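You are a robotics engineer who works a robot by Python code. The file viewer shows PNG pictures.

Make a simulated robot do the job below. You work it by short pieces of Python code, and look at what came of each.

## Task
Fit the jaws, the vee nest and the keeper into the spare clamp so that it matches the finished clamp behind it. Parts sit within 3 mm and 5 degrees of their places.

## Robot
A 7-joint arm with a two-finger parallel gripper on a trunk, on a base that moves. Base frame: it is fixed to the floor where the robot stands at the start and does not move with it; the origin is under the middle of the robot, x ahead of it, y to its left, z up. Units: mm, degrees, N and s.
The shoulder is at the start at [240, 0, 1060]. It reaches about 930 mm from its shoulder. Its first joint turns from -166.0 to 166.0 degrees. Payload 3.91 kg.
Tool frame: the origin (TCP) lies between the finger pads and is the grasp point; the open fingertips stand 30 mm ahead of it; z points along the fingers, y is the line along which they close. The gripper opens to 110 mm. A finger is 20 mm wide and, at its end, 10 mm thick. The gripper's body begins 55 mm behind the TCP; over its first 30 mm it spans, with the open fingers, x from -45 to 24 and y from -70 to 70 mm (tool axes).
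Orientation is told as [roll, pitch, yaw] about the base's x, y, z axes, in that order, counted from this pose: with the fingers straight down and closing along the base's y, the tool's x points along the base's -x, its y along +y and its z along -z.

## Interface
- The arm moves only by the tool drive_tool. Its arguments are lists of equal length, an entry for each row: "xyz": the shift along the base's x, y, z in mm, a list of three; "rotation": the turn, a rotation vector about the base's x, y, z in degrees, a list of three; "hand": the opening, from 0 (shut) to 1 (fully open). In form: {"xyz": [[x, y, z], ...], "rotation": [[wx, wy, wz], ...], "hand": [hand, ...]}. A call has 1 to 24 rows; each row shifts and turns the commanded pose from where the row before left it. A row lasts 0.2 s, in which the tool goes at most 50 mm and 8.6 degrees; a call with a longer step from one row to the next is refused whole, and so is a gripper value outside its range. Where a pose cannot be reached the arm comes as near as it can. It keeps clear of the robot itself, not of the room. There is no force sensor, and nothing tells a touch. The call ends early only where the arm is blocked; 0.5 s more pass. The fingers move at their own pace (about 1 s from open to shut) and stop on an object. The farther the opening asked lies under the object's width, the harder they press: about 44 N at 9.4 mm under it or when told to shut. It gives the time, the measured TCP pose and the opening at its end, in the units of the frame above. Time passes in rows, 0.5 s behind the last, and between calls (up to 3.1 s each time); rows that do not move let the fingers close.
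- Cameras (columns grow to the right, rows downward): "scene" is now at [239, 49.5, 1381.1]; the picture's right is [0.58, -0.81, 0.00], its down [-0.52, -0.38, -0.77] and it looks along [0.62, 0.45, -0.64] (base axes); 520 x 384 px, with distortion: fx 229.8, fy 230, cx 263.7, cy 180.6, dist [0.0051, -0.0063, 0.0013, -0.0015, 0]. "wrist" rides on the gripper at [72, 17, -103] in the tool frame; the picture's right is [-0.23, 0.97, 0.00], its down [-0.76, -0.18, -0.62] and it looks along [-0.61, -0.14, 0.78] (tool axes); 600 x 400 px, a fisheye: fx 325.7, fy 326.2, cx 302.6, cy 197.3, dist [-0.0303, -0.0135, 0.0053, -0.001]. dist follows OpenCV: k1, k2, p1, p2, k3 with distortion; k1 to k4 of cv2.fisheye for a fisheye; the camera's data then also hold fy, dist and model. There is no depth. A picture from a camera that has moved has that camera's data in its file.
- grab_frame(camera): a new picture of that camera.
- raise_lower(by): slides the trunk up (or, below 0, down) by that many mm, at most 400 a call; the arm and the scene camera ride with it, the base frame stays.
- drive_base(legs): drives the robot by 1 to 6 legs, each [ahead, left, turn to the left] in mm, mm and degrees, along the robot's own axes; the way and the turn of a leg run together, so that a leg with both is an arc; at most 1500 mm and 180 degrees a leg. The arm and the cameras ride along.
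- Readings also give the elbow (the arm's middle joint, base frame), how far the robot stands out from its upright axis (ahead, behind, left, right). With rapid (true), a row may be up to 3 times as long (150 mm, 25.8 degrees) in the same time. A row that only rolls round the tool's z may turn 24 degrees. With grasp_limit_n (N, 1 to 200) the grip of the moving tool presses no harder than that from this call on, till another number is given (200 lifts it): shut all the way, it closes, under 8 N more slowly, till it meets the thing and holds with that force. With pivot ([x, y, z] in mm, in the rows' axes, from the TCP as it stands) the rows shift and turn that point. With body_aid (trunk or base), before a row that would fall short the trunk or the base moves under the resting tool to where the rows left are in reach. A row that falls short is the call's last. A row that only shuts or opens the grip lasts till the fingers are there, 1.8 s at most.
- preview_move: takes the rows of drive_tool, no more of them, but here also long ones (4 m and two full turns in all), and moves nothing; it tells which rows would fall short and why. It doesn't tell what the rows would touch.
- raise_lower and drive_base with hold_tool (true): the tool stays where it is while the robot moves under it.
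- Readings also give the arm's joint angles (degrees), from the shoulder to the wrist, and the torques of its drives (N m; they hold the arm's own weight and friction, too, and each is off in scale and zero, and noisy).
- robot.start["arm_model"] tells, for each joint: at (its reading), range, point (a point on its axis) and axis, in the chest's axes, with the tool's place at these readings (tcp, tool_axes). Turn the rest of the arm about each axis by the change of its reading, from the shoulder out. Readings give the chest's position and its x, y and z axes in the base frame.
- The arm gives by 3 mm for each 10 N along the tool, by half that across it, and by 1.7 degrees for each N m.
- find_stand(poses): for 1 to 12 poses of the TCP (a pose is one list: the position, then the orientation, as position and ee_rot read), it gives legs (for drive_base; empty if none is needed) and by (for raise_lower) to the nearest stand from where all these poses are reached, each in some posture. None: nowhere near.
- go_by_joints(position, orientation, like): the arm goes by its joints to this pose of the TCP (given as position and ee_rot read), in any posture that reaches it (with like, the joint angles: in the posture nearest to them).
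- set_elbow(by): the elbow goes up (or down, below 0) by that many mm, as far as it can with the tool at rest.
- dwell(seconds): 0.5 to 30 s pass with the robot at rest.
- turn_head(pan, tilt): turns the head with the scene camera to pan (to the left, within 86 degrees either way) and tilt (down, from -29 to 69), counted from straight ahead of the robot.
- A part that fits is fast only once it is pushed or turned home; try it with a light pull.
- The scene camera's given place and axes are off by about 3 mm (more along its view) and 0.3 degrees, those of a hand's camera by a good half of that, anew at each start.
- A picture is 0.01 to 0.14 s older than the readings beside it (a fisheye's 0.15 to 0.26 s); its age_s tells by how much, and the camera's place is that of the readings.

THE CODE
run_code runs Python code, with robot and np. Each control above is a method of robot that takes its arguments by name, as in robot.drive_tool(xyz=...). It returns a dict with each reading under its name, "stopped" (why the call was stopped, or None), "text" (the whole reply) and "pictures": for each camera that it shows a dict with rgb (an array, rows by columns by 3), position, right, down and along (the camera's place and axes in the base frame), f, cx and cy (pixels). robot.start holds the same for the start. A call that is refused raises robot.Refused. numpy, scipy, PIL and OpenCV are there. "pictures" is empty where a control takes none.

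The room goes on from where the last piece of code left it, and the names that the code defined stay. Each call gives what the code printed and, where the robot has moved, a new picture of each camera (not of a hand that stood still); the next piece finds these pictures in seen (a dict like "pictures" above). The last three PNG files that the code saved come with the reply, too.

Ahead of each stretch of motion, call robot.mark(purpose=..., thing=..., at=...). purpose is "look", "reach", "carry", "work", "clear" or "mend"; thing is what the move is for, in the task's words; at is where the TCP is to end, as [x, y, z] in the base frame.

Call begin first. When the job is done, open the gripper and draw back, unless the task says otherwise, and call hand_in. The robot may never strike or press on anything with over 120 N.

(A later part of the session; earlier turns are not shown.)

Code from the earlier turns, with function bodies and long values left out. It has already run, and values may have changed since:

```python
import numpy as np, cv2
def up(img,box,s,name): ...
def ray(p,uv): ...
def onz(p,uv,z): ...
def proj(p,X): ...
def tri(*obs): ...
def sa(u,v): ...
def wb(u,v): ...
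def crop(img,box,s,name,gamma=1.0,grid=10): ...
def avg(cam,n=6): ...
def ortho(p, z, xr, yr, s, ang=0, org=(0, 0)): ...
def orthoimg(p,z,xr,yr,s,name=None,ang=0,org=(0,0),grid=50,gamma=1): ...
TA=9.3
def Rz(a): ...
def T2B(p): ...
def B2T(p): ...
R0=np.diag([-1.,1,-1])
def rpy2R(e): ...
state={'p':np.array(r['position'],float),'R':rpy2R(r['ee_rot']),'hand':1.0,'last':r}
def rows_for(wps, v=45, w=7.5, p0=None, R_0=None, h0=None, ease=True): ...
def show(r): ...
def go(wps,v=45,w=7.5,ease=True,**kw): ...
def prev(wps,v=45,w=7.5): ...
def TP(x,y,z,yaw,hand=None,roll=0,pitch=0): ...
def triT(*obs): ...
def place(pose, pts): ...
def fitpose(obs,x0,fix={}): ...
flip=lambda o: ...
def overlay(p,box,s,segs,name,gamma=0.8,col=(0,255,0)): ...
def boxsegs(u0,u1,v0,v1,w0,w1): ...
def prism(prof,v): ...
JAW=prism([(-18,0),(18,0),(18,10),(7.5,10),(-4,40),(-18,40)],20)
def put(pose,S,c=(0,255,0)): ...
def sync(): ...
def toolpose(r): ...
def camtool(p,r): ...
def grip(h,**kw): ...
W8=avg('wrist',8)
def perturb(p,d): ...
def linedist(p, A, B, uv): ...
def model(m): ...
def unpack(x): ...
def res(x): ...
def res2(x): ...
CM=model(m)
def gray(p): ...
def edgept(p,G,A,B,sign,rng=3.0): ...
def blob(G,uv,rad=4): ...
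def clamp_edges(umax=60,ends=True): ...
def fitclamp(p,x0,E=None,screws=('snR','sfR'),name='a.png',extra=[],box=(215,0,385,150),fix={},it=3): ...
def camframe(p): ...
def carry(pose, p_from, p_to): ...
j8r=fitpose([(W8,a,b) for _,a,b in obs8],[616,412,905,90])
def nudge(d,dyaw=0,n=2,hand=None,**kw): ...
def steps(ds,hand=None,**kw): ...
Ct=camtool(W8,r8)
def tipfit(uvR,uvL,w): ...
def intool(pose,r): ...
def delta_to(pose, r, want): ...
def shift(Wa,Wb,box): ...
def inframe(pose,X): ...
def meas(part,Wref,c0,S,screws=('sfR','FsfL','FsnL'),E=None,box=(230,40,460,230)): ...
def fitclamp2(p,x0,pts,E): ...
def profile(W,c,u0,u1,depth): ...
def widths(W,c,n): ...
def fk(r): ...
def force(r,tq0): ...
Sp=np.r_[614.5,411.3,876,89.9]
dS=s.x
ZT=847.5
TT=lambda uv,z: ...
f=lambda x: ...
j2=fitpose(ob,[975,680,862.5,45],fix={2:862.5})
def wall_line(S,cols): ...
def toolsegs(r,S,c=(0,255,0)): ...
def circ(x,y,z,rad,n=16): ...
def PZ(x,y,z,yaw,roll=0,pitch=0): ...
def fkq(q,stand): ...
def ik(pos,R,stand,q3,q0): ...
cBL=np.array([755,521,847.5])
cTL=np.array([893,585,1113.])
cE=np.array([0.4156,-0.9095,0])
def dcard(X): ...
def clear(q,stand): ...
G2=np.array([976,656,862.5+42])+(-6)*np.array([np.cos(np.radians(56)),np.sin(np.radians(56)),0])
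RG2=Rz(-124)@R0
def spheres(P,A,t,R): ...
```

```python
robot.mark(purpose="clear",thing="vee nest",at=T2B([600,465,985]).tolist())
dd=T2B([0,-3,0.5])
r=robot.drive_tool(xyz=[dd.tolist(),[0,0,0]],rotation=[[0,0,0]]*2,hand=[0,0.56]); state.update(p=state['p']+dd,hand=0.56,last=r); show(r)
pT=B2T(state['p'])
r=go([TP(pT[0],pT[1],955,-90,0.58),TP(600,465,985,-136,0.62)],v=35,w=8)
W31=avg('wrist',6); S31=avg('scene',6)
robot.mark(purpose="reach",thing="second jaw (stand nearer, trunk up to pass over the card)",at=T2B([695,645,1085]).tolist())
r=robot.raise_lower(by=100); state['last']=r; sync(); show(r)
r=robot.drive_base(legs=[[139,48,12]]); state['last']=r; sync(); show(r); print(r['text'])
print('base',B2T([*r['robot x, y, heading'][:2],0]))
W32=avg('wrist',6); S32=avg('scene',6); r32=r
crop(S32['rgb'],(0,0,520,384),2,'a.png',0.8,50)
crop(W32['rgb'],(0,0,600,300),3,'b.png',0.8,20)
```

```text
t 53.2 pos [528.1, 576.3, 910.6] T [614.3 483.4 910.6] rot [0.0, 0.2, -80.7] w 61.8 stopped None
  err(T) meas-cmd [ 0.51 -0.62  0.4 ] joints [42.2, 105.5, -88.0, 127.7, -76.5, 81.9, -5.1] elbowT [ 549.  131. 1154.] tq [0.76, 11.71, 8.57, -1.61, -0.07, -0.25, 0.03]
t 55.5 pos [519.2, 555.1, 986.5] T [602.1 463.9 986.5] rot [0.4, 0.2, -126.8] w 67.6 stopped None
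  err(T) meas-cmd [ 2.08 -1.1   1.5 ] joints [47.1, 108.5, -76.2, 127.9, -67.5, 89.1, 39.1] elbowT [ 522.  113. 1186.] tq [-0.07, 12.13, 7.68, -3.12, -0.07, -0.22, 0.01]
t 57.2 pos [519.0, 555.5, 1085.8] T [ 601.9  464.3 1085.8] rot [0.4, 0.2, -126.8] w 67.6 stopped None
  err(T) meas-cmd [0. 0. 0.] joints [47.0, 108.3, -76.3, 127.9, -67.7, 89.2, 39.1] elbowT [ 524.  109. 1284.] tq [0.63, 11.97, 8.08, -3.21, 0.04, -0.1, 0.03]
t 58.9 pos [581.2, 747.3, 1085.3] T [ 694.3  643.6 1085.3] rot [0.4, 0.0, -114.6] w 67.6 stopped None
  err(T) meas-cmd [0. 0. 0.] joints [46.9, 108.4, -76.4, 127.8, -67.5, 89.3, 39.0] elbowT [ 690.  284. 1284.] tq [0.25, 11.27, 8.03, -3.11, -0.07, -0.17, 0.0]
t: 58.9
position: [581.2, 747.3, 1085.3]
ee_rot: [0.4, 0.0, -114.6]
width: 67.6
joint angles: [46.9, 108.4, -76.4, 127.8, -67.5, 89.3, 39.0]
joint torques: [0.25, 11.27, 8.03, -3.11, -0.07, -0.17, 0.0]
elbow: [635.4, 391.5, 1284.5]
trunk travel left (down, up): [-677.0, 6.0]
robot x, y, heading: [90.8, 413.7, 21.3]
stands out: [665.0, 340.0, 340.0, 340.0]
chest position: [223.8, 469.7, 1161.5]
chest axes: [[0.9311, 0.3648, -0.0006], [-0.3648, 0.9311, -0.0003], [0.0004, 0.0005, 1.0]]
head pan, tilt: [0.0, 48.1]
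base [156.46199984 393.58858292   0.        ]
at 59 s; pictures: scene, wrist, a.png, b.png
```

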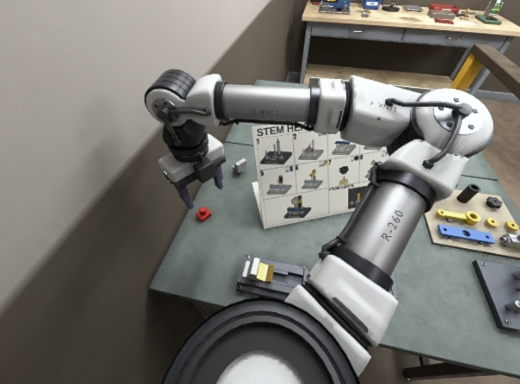

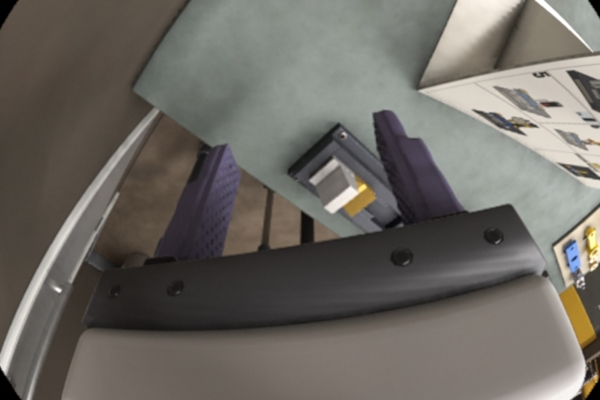

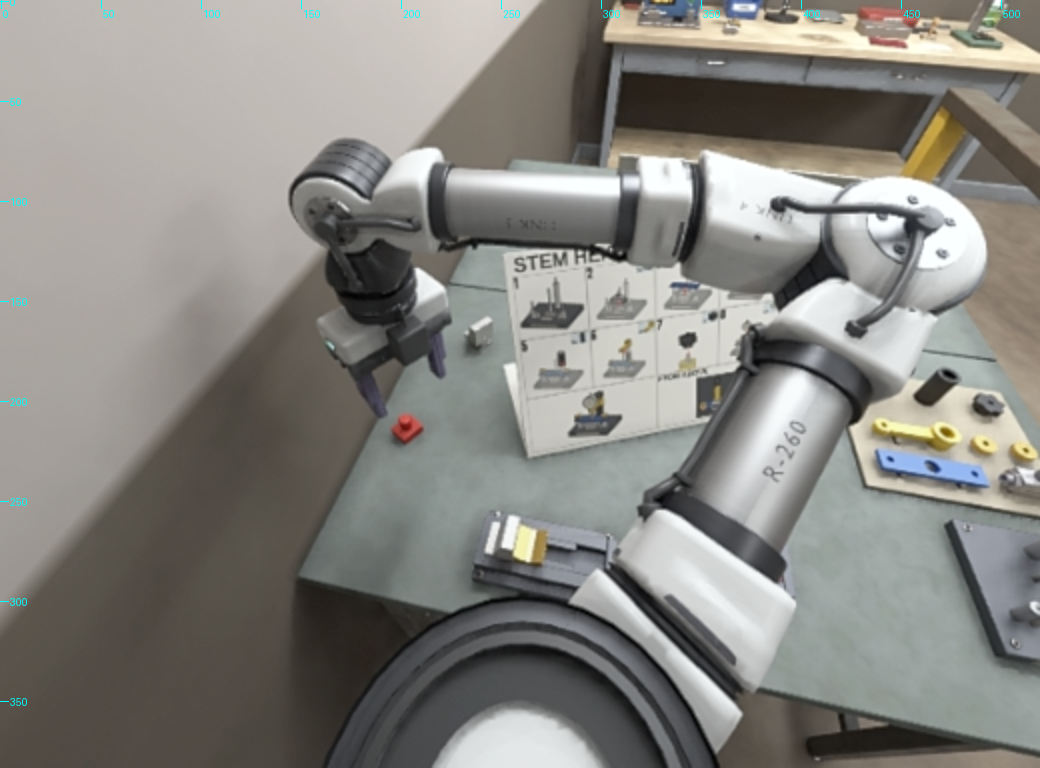

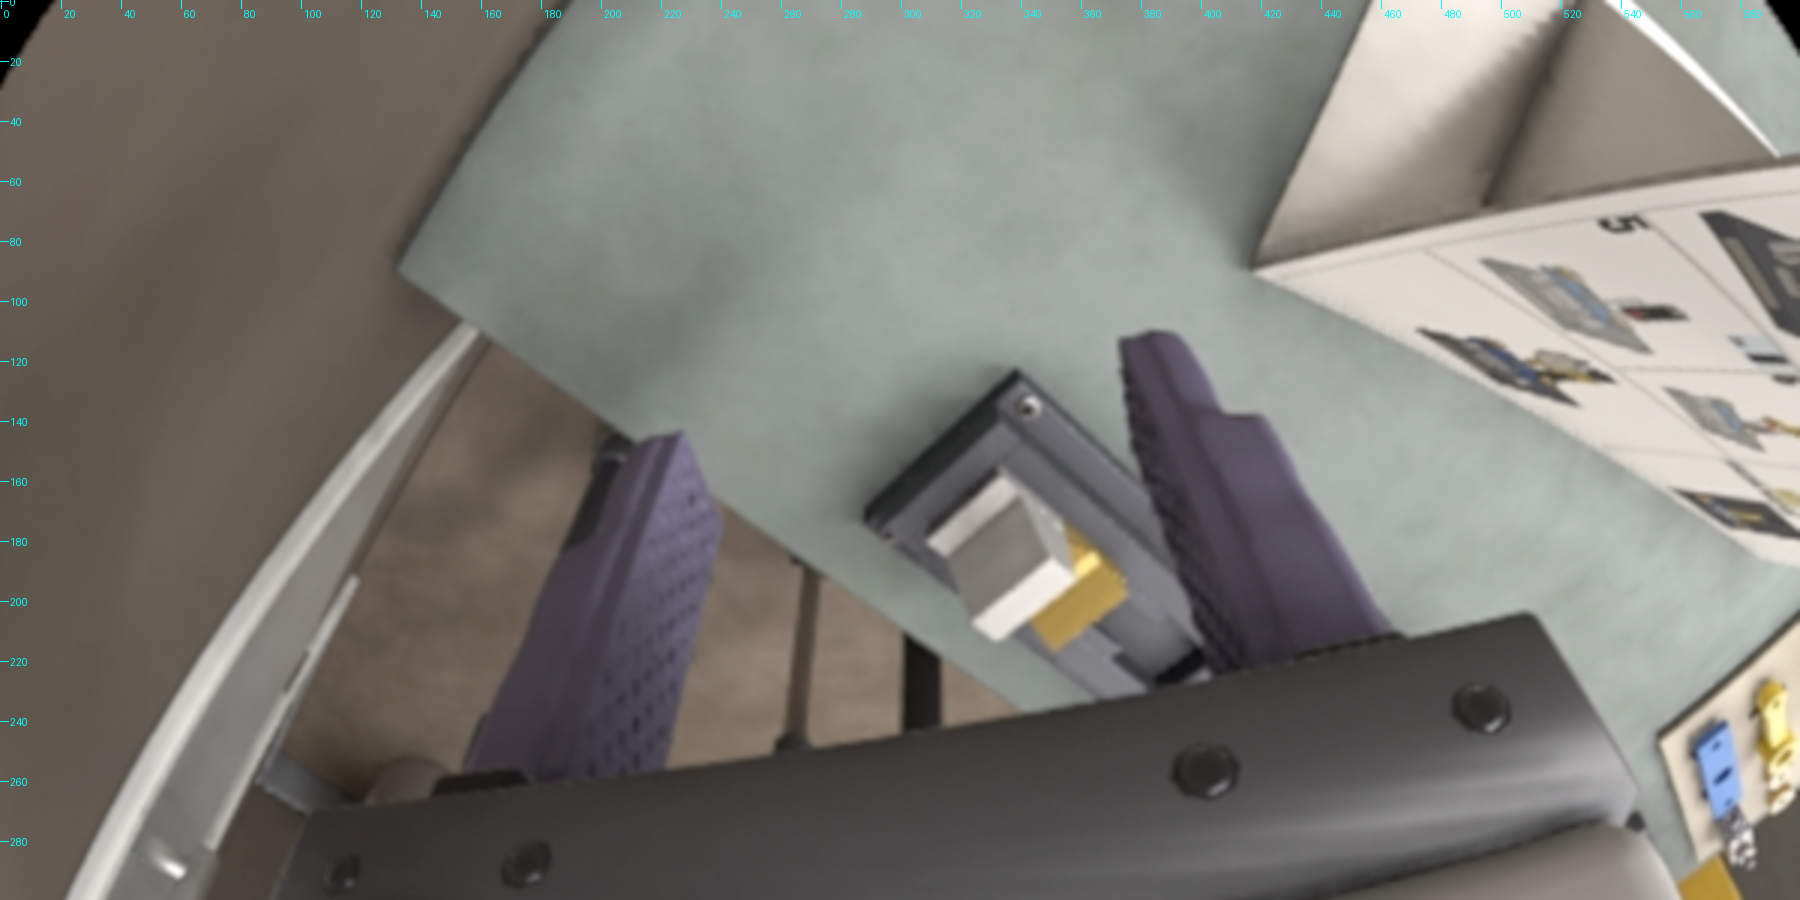

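```python
print('BL',B2T(onz(W32,(417.5,90),ZT)).round(1),'corner',B2T(onz(W32,[(132,89),(188,2)],ZT)).round(1),'screw sfL',B2T(onz(W32,(342.5,135),862)).round(1),B2T(place(Sp,CM['sfL'])[0]).round(1))
def mark_pts(p,box,s,segsT,name): overlay(p,box,s,[(T2B(a),T2B(b)) for a,b in segsT],name)
cs=[(cBL,cTL),(cBL,cBL+424*cE),(cTL,cTL+424*cE)]
mark_pts(W32,(400,0,600,220),6,cs,'a.png')
dS2=np.r_[Rz(12)@dS[:3],Rz(12)@dS[3:]]; Sc2=perturb(S32,dS2)
overlay(Sc2,(180,100,330,300),6,[(T2B(a),T2B(b)) for a,b in cs]+put(j2,JAW)+put(Sp,boxsegs(-30.4,140,-32,32,0,0)),'b.png')
mark_pts(W31,(300,0,600,300),4,cs,'c.png')
```

```text
BL [753.3 517.8 847.5] corner [[532.6 770.3 847.5]
 [658.6 771.1 847.5]] screw sfL [654.7 543.8 862. ] [654.  542.2 862. ]
at 59 s; pictures: a.png, b.png, c.png
```

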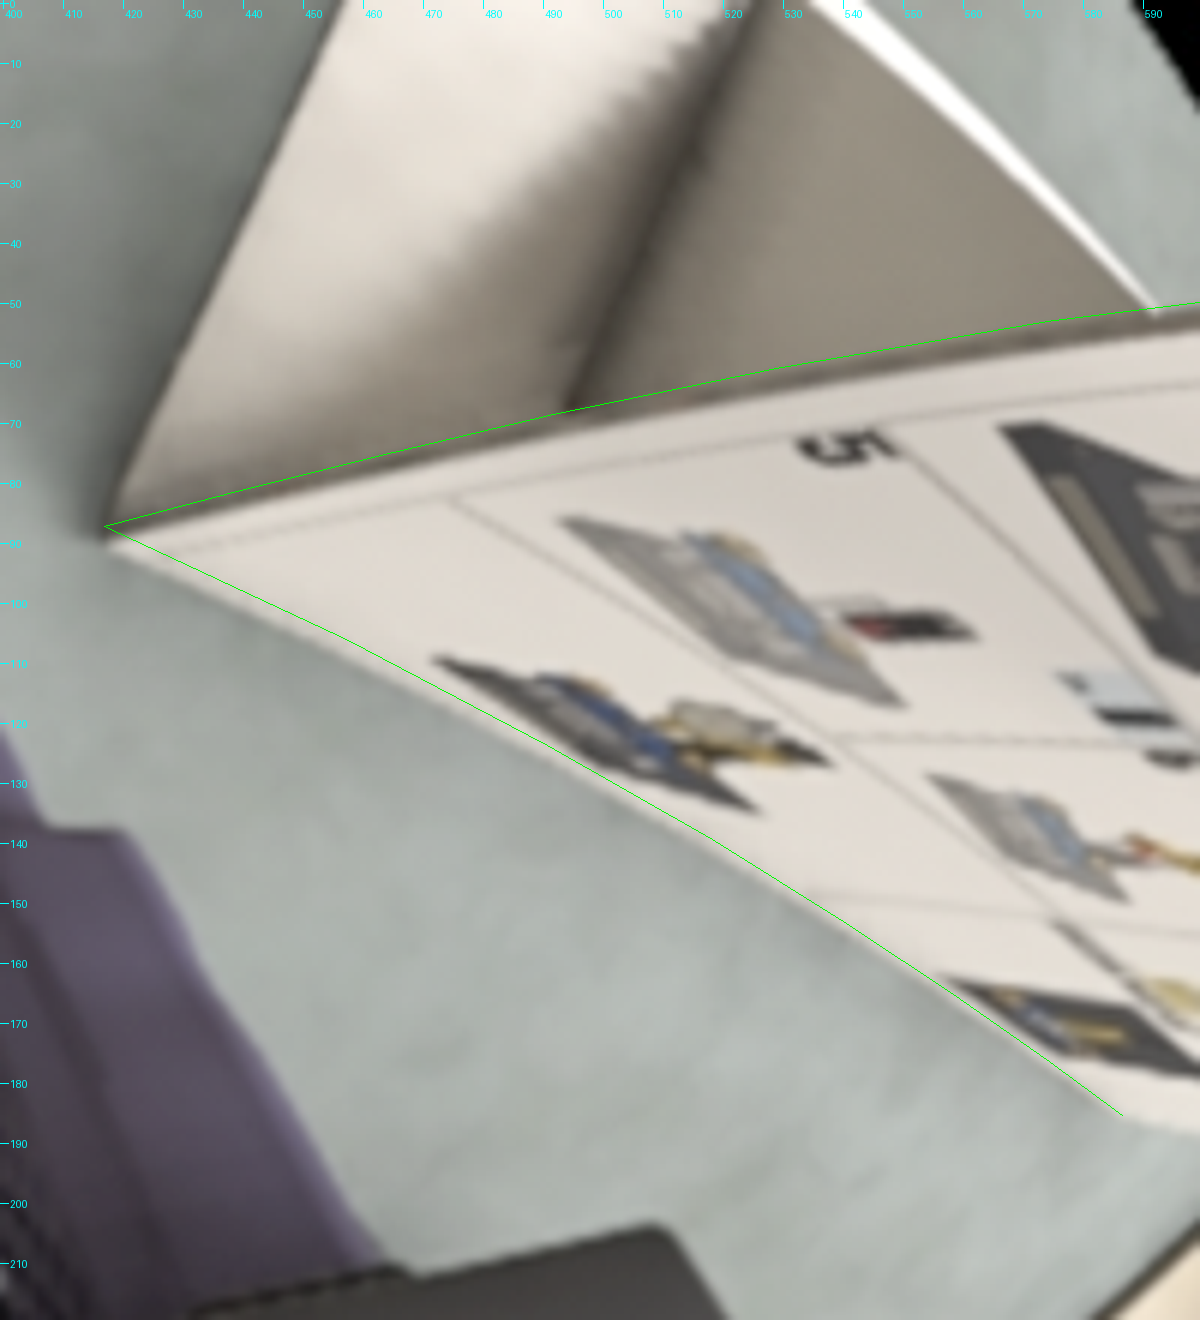

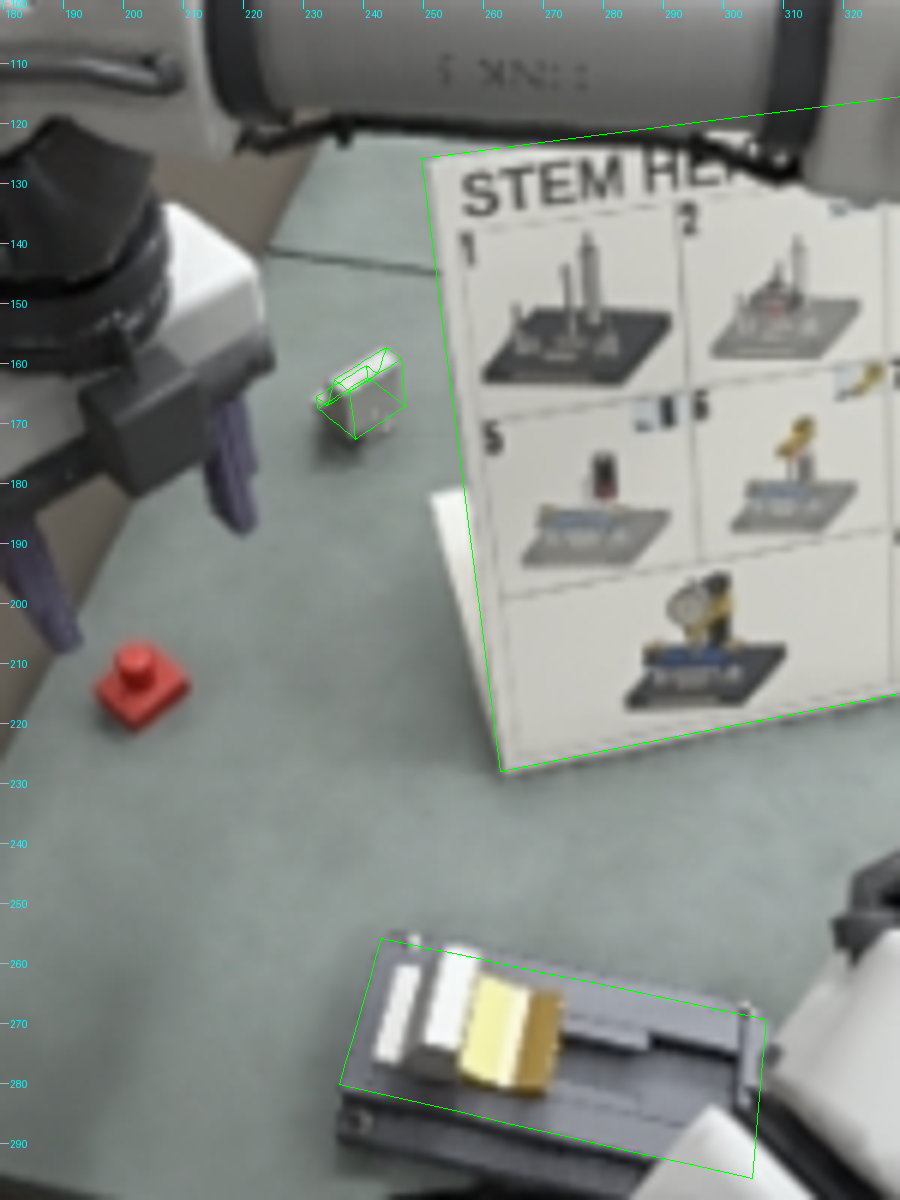

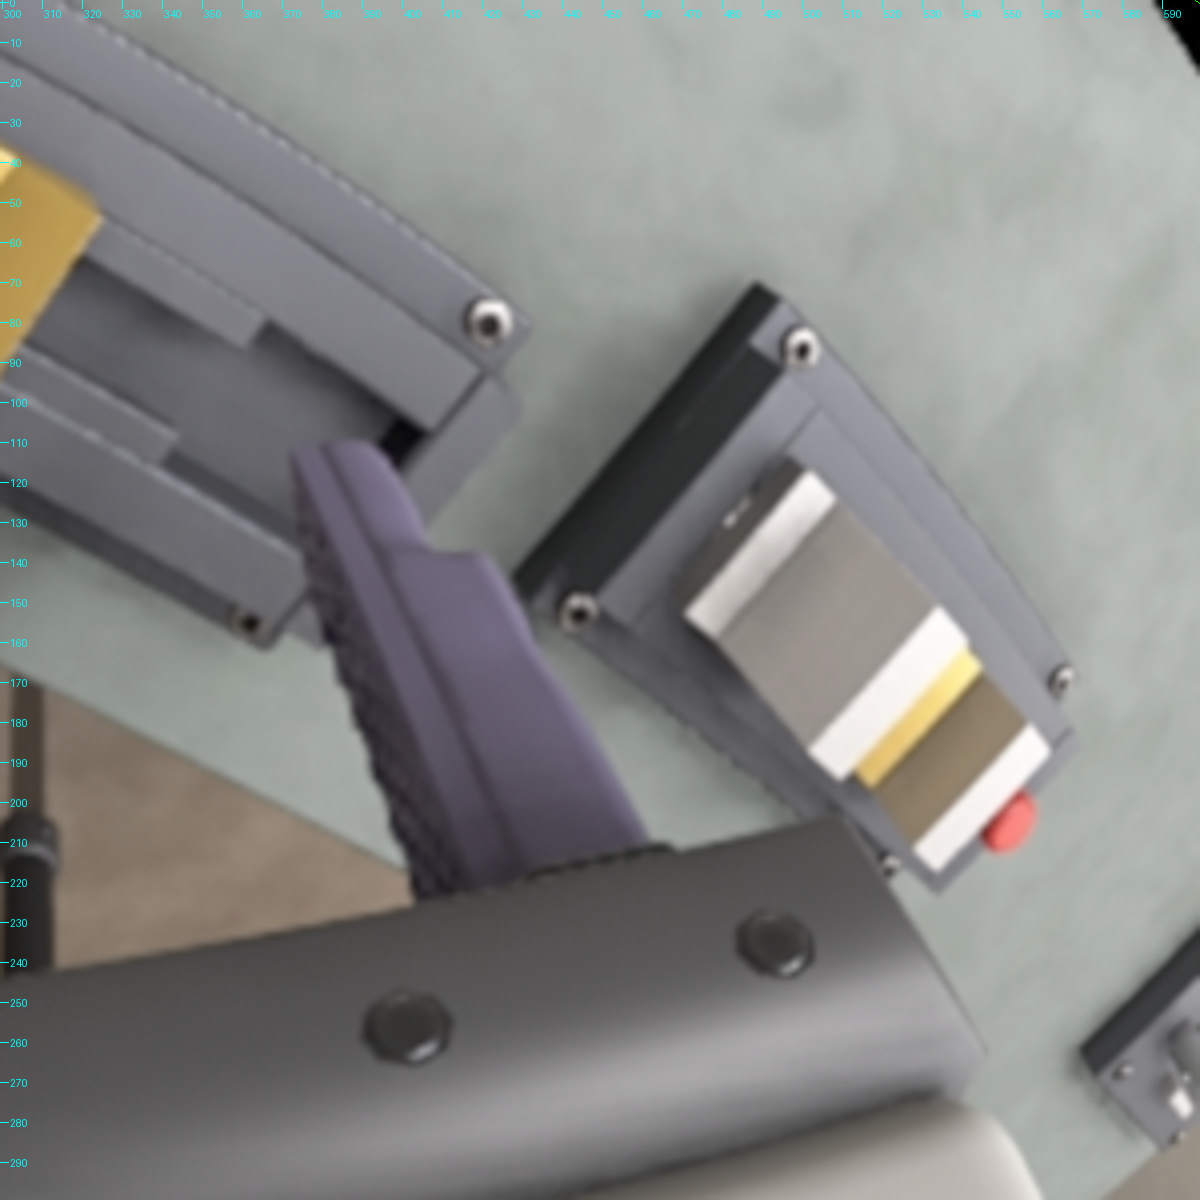

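```python
def stand_of(r):
    c=B2T(r['chest position']); h=r['robot x, y, heading'][2]-TA; b=c-Rz(h)@[140.9,-2,0]; return (b[0],b[1],h,c[2]-1059.6)
robot.mark(purpose="reach",thing="second jaw",at=T2B([973,651,906]).tolist())
wps=[TP(800,655,1088,-124,0.62,roll=0.2),TP(930,658,1085,-124,roll=0.2),TP(972,653,1045,-124,roll=0.2)]
prev(wps,v=40)
r=go(wps,v=40)
print(clear(np.array(r['joint angles']),stand_of(r)))
q=np.array(r['joint angles']); pos=B2T(r['position'])
for q3 in(-110,-125,-135,-145):
    q,e=ik(pos,RG2,stand_of(r),q3,q); print(q.round(),round(e,1),fkq(q,stand_of(r))[0][3].round())
W33=avg('wrist',6)
overlay(W33,(150,0,600,270),3,[(T2B(a),T2B(b)) for a,b in cs]+put(j2,JAW),'a.png')
```

```text
9 every row is in reach
t 61.2 pos [852.9, 801.3, 1043.7] T [ 971.2  652.9 1043.7] rot [0.4, -0.1, -114.6] w 67.6 stopped None
  err(T) meas-cmd [-0.82 -0.06 -1.3 ] joints [29.9, 101.1, -91.1, 73.9, -79.3, 92.2, 0.2] elbowT [ 742.  376. 1231.] tq [0.34, 19.68, 8.86, -0.98, -0.2, -0.3, 0.1]
(51, 'block', 32, 'cam')
[  27.  114. -110.   74.  -61.   79.   -4.] 0.0 [ 725.  393. 1298.]
[  22.  123. -125.   74.  -47.   72.  -10.] 0.0 [ 709.  421. 1339.]
[  16.  124. -135.   69.  -38.   73.  -16.] 8.0 [ 708.  450. 1342.]
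[  10.  124. -145.   63.  -29.   75.  -21.] 16.2 [ 708.  479. 1339.]
at 61 s; pictures: scene, wrist, a.png
```

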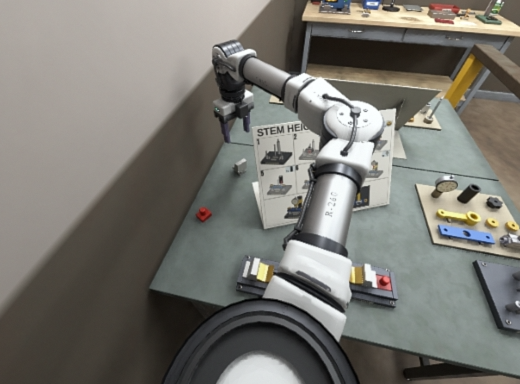

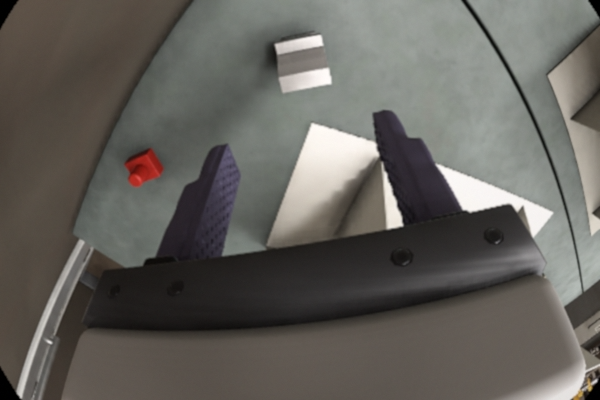

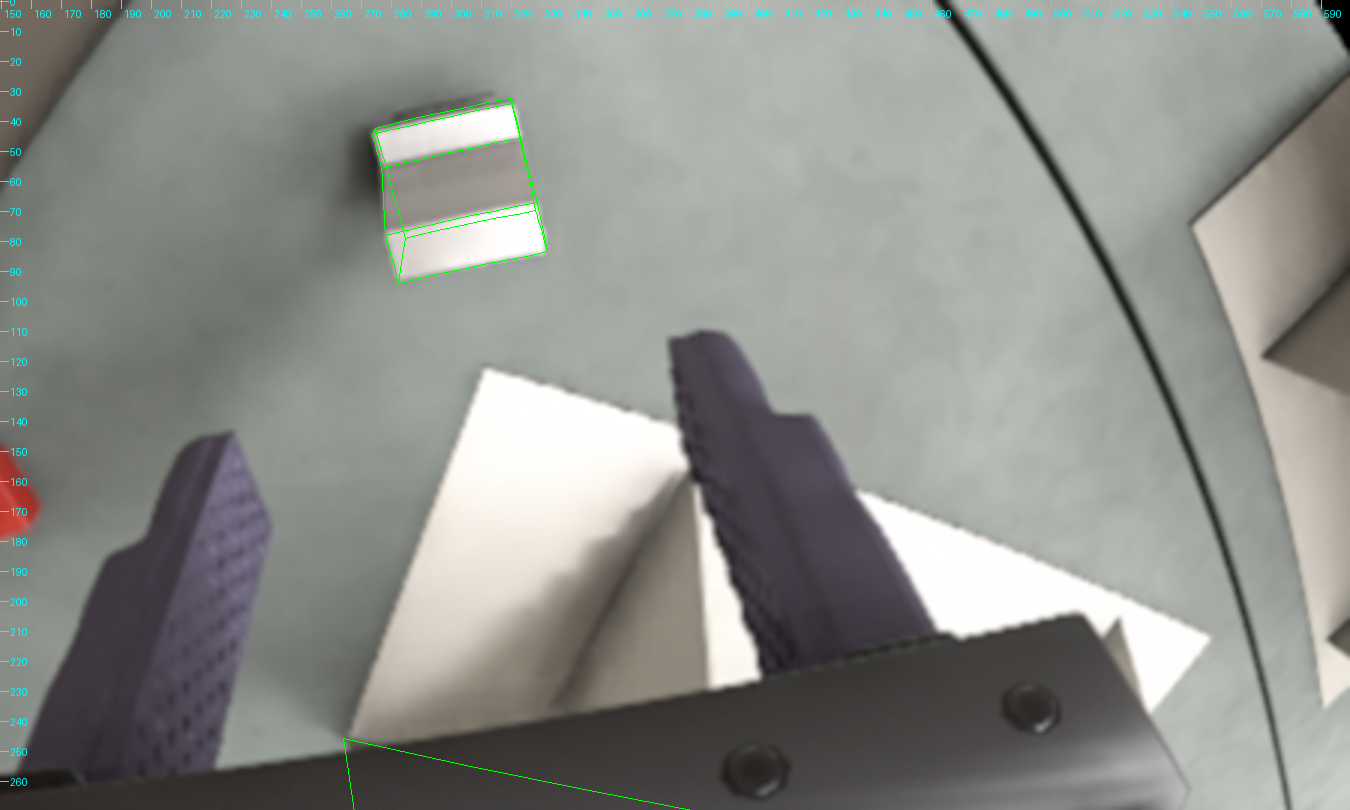

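```python
st=stand_of(r); q=np.array(r['joint angles'])
for z in (1000,985,970):
    for q3 in(-91,-100,-135,-145):
        qq,e=ik(np.array([972,652,z]),RG2,st,q3,q); print(z,qq.round(),round(e,1),clear(qq,st),fkq(qq,st)[0][3].round())
```

```text
1000 [ 30.  96. -91.  75. -84.  91.   1.] 0.0 (60, 'fore', 31, 'cam') [ 746.  370. 1198.]
1000 [  30.  103. -100.   75.  -75.   84.   -0.] 0.0 (60, 'block', 31, 'cam') [ 741.  375. 1235.]
1000 [  18.  123. -135.   75.  -41.   64.  -13.] 0.0 (60, 'block', 31, 'cam') [ 711.  439. 1337.]
1000 [  12.  124. -145.   71.  -31.   65.  -19.] 6.8 (69, 'block', 28, 'cam') [ 709.  468. 1339.]
985 [ 30.  94. -91.  75. -86.  90.   1.] 0.0 (47, 'fore', 31, 'cam') [ 747.  369. 1187.]
985 [  30.  101. -100.   75.  -77.   83.    0.] 0.0 (52, 'fore', 31, 'cam') [ 743.  374. 1224.]
985 [  18.  122. -135.   75.  -42.   63.  -12.] 0.0 (64, 'flange', 31, 'cam') [ 715.  438. 1329.]
985 [  13.  124. -145.   73.  -33.   62.  -18.] 3.1 (69, 'flange', 30, 'cam') [ 709.  465. 1339.]
970 [ 30.  92. -91.  75. -87.  90.   1.] 0.0 (33, 'fore', 31, 'cam') [ 747.  369. 1176.]
970 [  30.   99. -100.   75.  -78.   83.    0.] 0.0 (40, 'fore', 31, 'cam') [ 745.  373. 1213.]
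970 [  18.  120. -135.   75.  -44.   62.  -11.] 0.0 (57, 'fore', 31, 'cam') [ 719.  438. 1320.]
970 [  13.  124. -145.   76.  -34.   59.  -17.] 0.0 (60, 'fore', 31, 'cam') [ 710.  462. 1337.]
at 61 s; pictures: none, as the robot has not moved
```

```python
r=go([TP(972,652,975,-124,0.6,roll=0.2)],v=30)
print(clear(np.array(r['joint angles']),stand_of(r)))
r=robot.set_elbow(by=145); state['last']=r; show(r); print(r['text'])
print(clear(np.array(r['joint angles']),stand_of(r)))
W34=avg('wrist',8); r34=r
crop(W34['rgb'],(240,30,370,170),9,'a.png',0.8,5)
```

```text
t 62.6 pos [853.8, 801.6, 974.9] T [972.1 653.1 974.9] rot [0.4, 0.0, -114.6] w 65.8 stopped None
  err(T) meas-cmd [ 0.12  1.09 -0.1 ] joints [30.2, 96.0, -95.1, 75.7, -83.2, 86.7, 1.1] elbowT [ 744.  370. 1195.] tq [0.54, 19.76, 9.1, -0.77, -0.09, -0.2, 0.07]
(40, 'fore', 32, 'cam')
t 64.4 pos [854.1, 801.5, 975.3] T [972.4 652.9 975.3] rot [0.3, -0.1, -114.7] w 65.8 stopped None
  err(T) meas-cmd [0.4  0.94 0.3 ] joints [14.7, 123.3, -142.1, 75.7, -36.8, 59.8, -14.9] elbowT [ 713.  456. 1336.] tq [0.38, 19.31, 5.31, -5.63, -0.15, -0.13, 0.06]
t: 64.4
position: [854.1, 801.5, 975.3]
ee_rot: [0.3, -0.1, -114.7]
width: 65.8
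joint angles: [14.7, 123.3, -142.1, 75.7, -36.8, 59.8, -14.9]
joint torques: [0.38, 19.31, 5.31, -5.63, -0.15, -0.13, 0.06]
elbow: [629.9, 564.9, 1336.0]
trunk travel left (down, up): [-677.0, 6.0]
robot x, y, heading: [91.3, 414.0, 21.3]
stands out: [937.0, 340.0, 340.0, 340.0]
chest position: [224.0, 469.5, 1161.7]
chest axes: [[0.931, 0.3649, -0.0001], [-0.3649, 0.931, 0.0002], [0.0001, -0.0001, 1.0]]
head pan, tilt: [0.0, 48.1]
(63, 'fore', 32, 'cam')
at 64 s; pictures: scene, wrist, a.png
```

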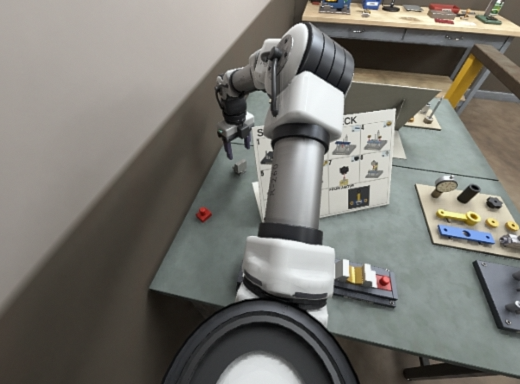

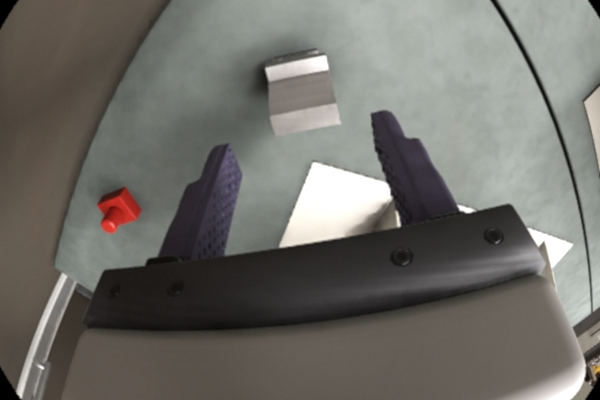

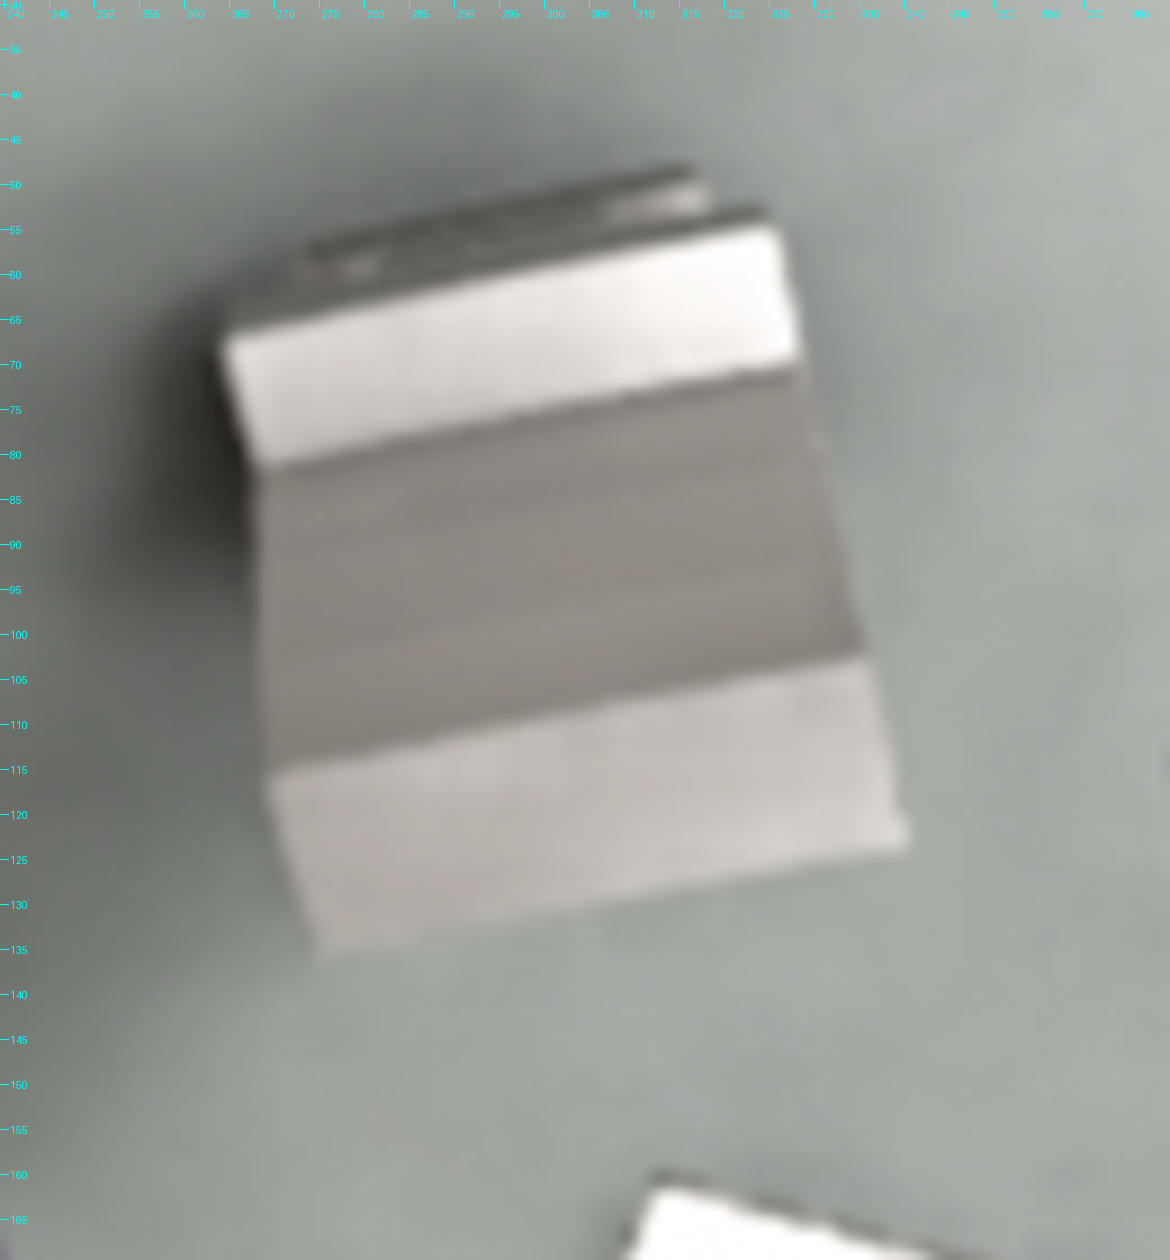

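```python
ob=[(W34,(18,20,10),(264,67)),(W34,(18,-20,10),(325.7,54.5)),(W34,(7.5,20,10),(268,82)),(W34,(7.5,-20,10),(328.5,69.5)),(W34,(-4,20,40),(269,115.8)),(W34,(-4,-20,40),(335.8,102.3)),(W34,(-18,20,40),(274.7,136)),(W34,(-18,-20,40),(340.7,123.5))]
j34=fitpose(ob,j2); print(intool(j34,r34))
d,dy=delta_to(j34,r34,[6.5,-0.8,42]); print(d,dy)
p0=B2T(state['p']); y0=state['R'].as_euler('xyz',degrees=True)[2]-TA
r=go([TP(*(p0+[d[0],d[1],-42]),y0+dy,0.56,roll=0.2)],v=20)
q=np.array(r['joint angles']);st=stand_of(r); print(clear(q,st))
qq,e=ik(p0+d,Rz(y0+dy)@R0,st,q[2],q); print('at grasp',qq.round(),clear(qq,st))
pg=p0+d; yg=y0+dy
if clear(qq,st)[0]>=12:
    r=go([TP(*pg,yg,0.52,roll=0.2)],v=10)
    print(clear(np.array(r['joint angles']),stand_of(r)))
W35=avg('wrist',8); r35=r; S35=avg('scene',6)
crop(W35['rgb'],(235,55,375,215),8,'a.png',0.8,5)
crop(S35['rgb'],(200,70,320,200),8,'b.png',0.8,10)
```

```text
pose [974.08 656.48 863.63  55.23] rms 0.24 [ 0.1  0.3 -0.1 -0.2  0.3 -0.1  0.2 -0.1 -0.3 -0.1  0.5 -0.1  0.   0.1
 -0.5  0. ]
(array([  4.08,  -1.17, 111.65]), 0.77)
[ -1.36469267  -2.25182096 -69.66522177] -0.7708823811592254
t 65.6 pos [851.8, 798.6, 932.2] T [969.7 650.4 932.2] rot [0.3, -0.3, -115.6] w 62.2 stopped None
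  err(T) meas-cmd [-0.97  0.7  -0.8 ] joints [18.9, 116.2, -134.3, 76.2, -48.3, 59.9, -8.1] elbowT [ 730.  434. 1301.] tq [-0.18, 20.62, 5.74, -5.1, -0.01, -0.27, 0.02]
(28, 'fore', 35, 'cam')
at grasp [  19.  113. -134.   76.  -51.   58.   -8.] (12, 'fore', 34, 'cam')
t 66.9 pos [852.6, 798.8, 905.4] T [970.5 650.5 905.4] rot [0.3, -0.2, -115.6] w 58.1 stopped None
  err(T) meas-cmd [-0.15  0.77  0.07] joints [21.1, 110.6, -129.3, 75.6, -56.4, 61.0, -4.9] elbowT [ 739.  420. 1266.] tq [0.15, 20.41, 6.74, -3.71, 0.0, -0.25, 0.03]
(11, 'fore', 35, 'cam')
at 67 s; pictures: scene, wrist, a.png, b.png
```

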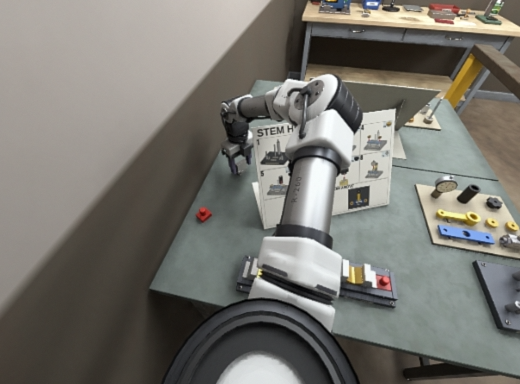

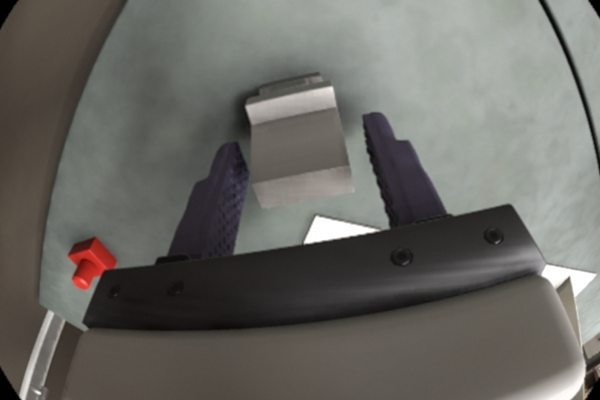

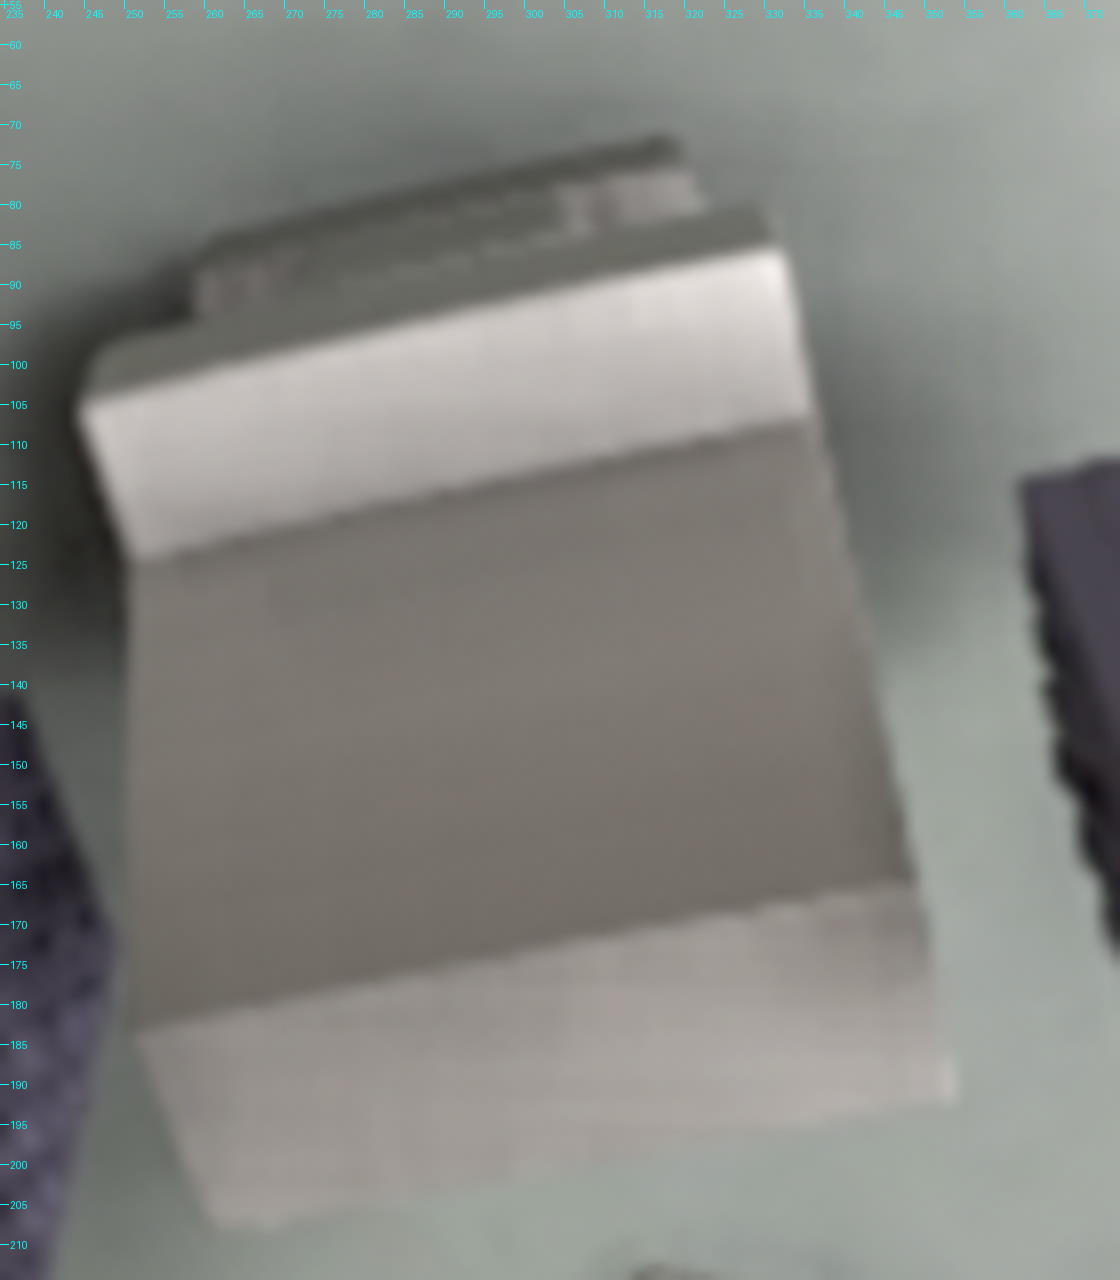

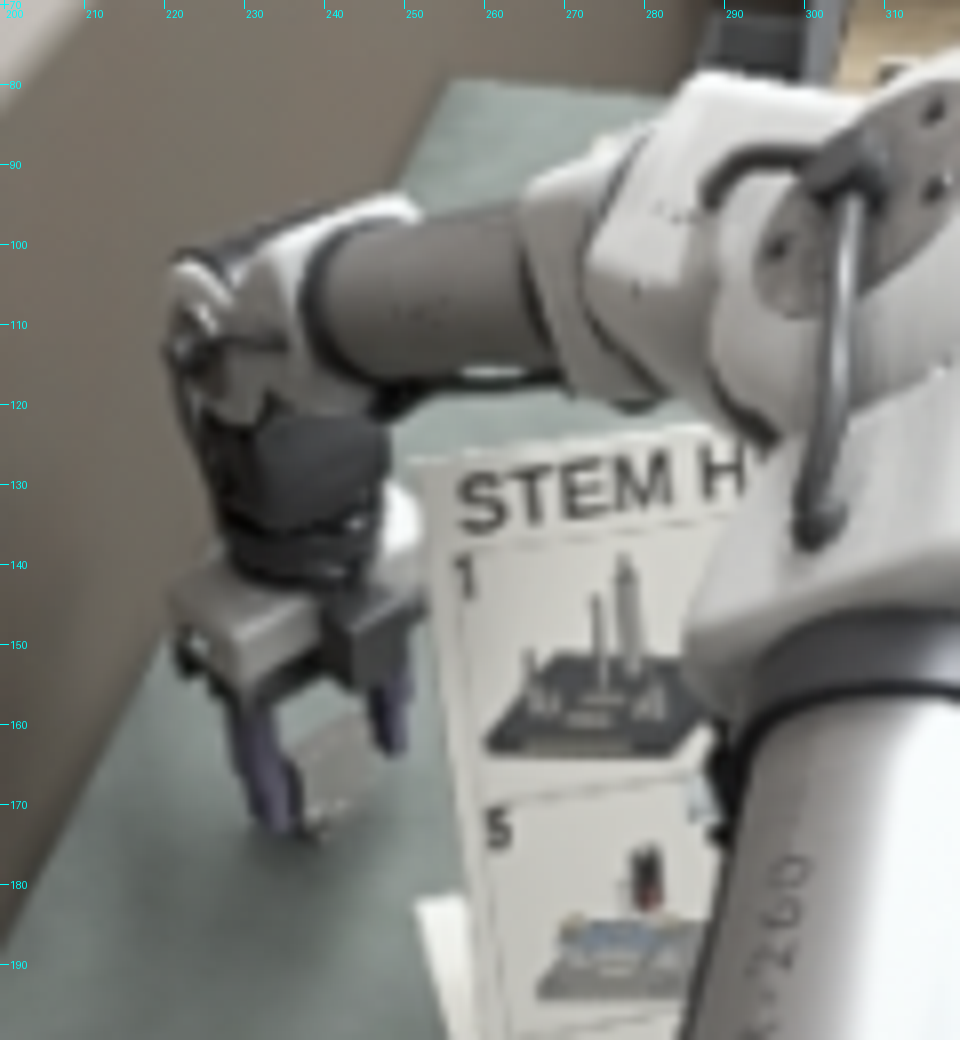

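```python
ob=[(W35,(18,20,10),(244,105)),(W35,(18,-20,10),(332.3,85.2)),(W35,(7.5,20,10),(250.8,125)),(W35,(7.5,-20,10),(336,106.3)),(W35,(-4,20,40),(251.2,183.3)),(W35,(-4,-20,40),(349.3,164.5)),(W35,(-18,20,40),(261.3,208.7)),(W35,(-18,-20,40),(354.3,192))]
j35=fitpose(ob,j2); print(intool(j35,r35))
def incam(pose,W):
    # part origin in the tool frame through the fixed camera mount
    o,Rc=camframe(W); oc,Rt=camframe(Ct); return (oc+Rt@Rc.T@(T2B(pose[:3])-o)).round(2)
print(incam(j35,W35),incam(j8r,W8))
dd=[[0,0,0],[0,0,0]]+[T2B(d).tolist() for d in([0,0,3],[0,0.5,6],[0,1,9],[0,1,9])]
r=robot.drive_tool(xyz=dd,rotation=[[0,0,0]]*6,hand=[0]*6); state.update(p=state['p']+np.sum(dd,0),hand=0.0,last=r); show(r)
print(clear(np.array(r['joint angles']),stand_of(r)))
W36=avg('wrist',8); r36=r
crop(W36['rgb'],(235,55,375,215),8,'a.png',0.8,5)
```

```text
pose [974.08 655.14 863.4   55.24] rms 0.38 [ 0.2  0.3 -0.  -0.   0.4  0.3  0.8  0.3 -0.7 -0.1 -0.  -0.7 -0.3  0.3
 -0.1 -0.2]
(array([ 5.99,  0.08, 41.98]), -0.14)
[ 7.3  -1.67 40.85] [ 8.43 -0.98 33.87]
t 69.0 pos [853.4, 801.7, 932.0] T [971.7 653.2 932. ] rot [0.3, -0.3, -115.6] w 39.6 stopped None
  err(T) meas-cmd [ 1.11  1.   -0.33] joints [24.1, 109.7, -121.4, 75.9, -61.3, 67.0, -2.8] elbowT [ 740.  404. 1267.] tq [0.03, 20.4, 7.69, -3.83, -0.11, -0.3, 0.09]
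(24, 'fore', 30, 'cam')
at 69 s; pictures: scene, wrist, a.png
```

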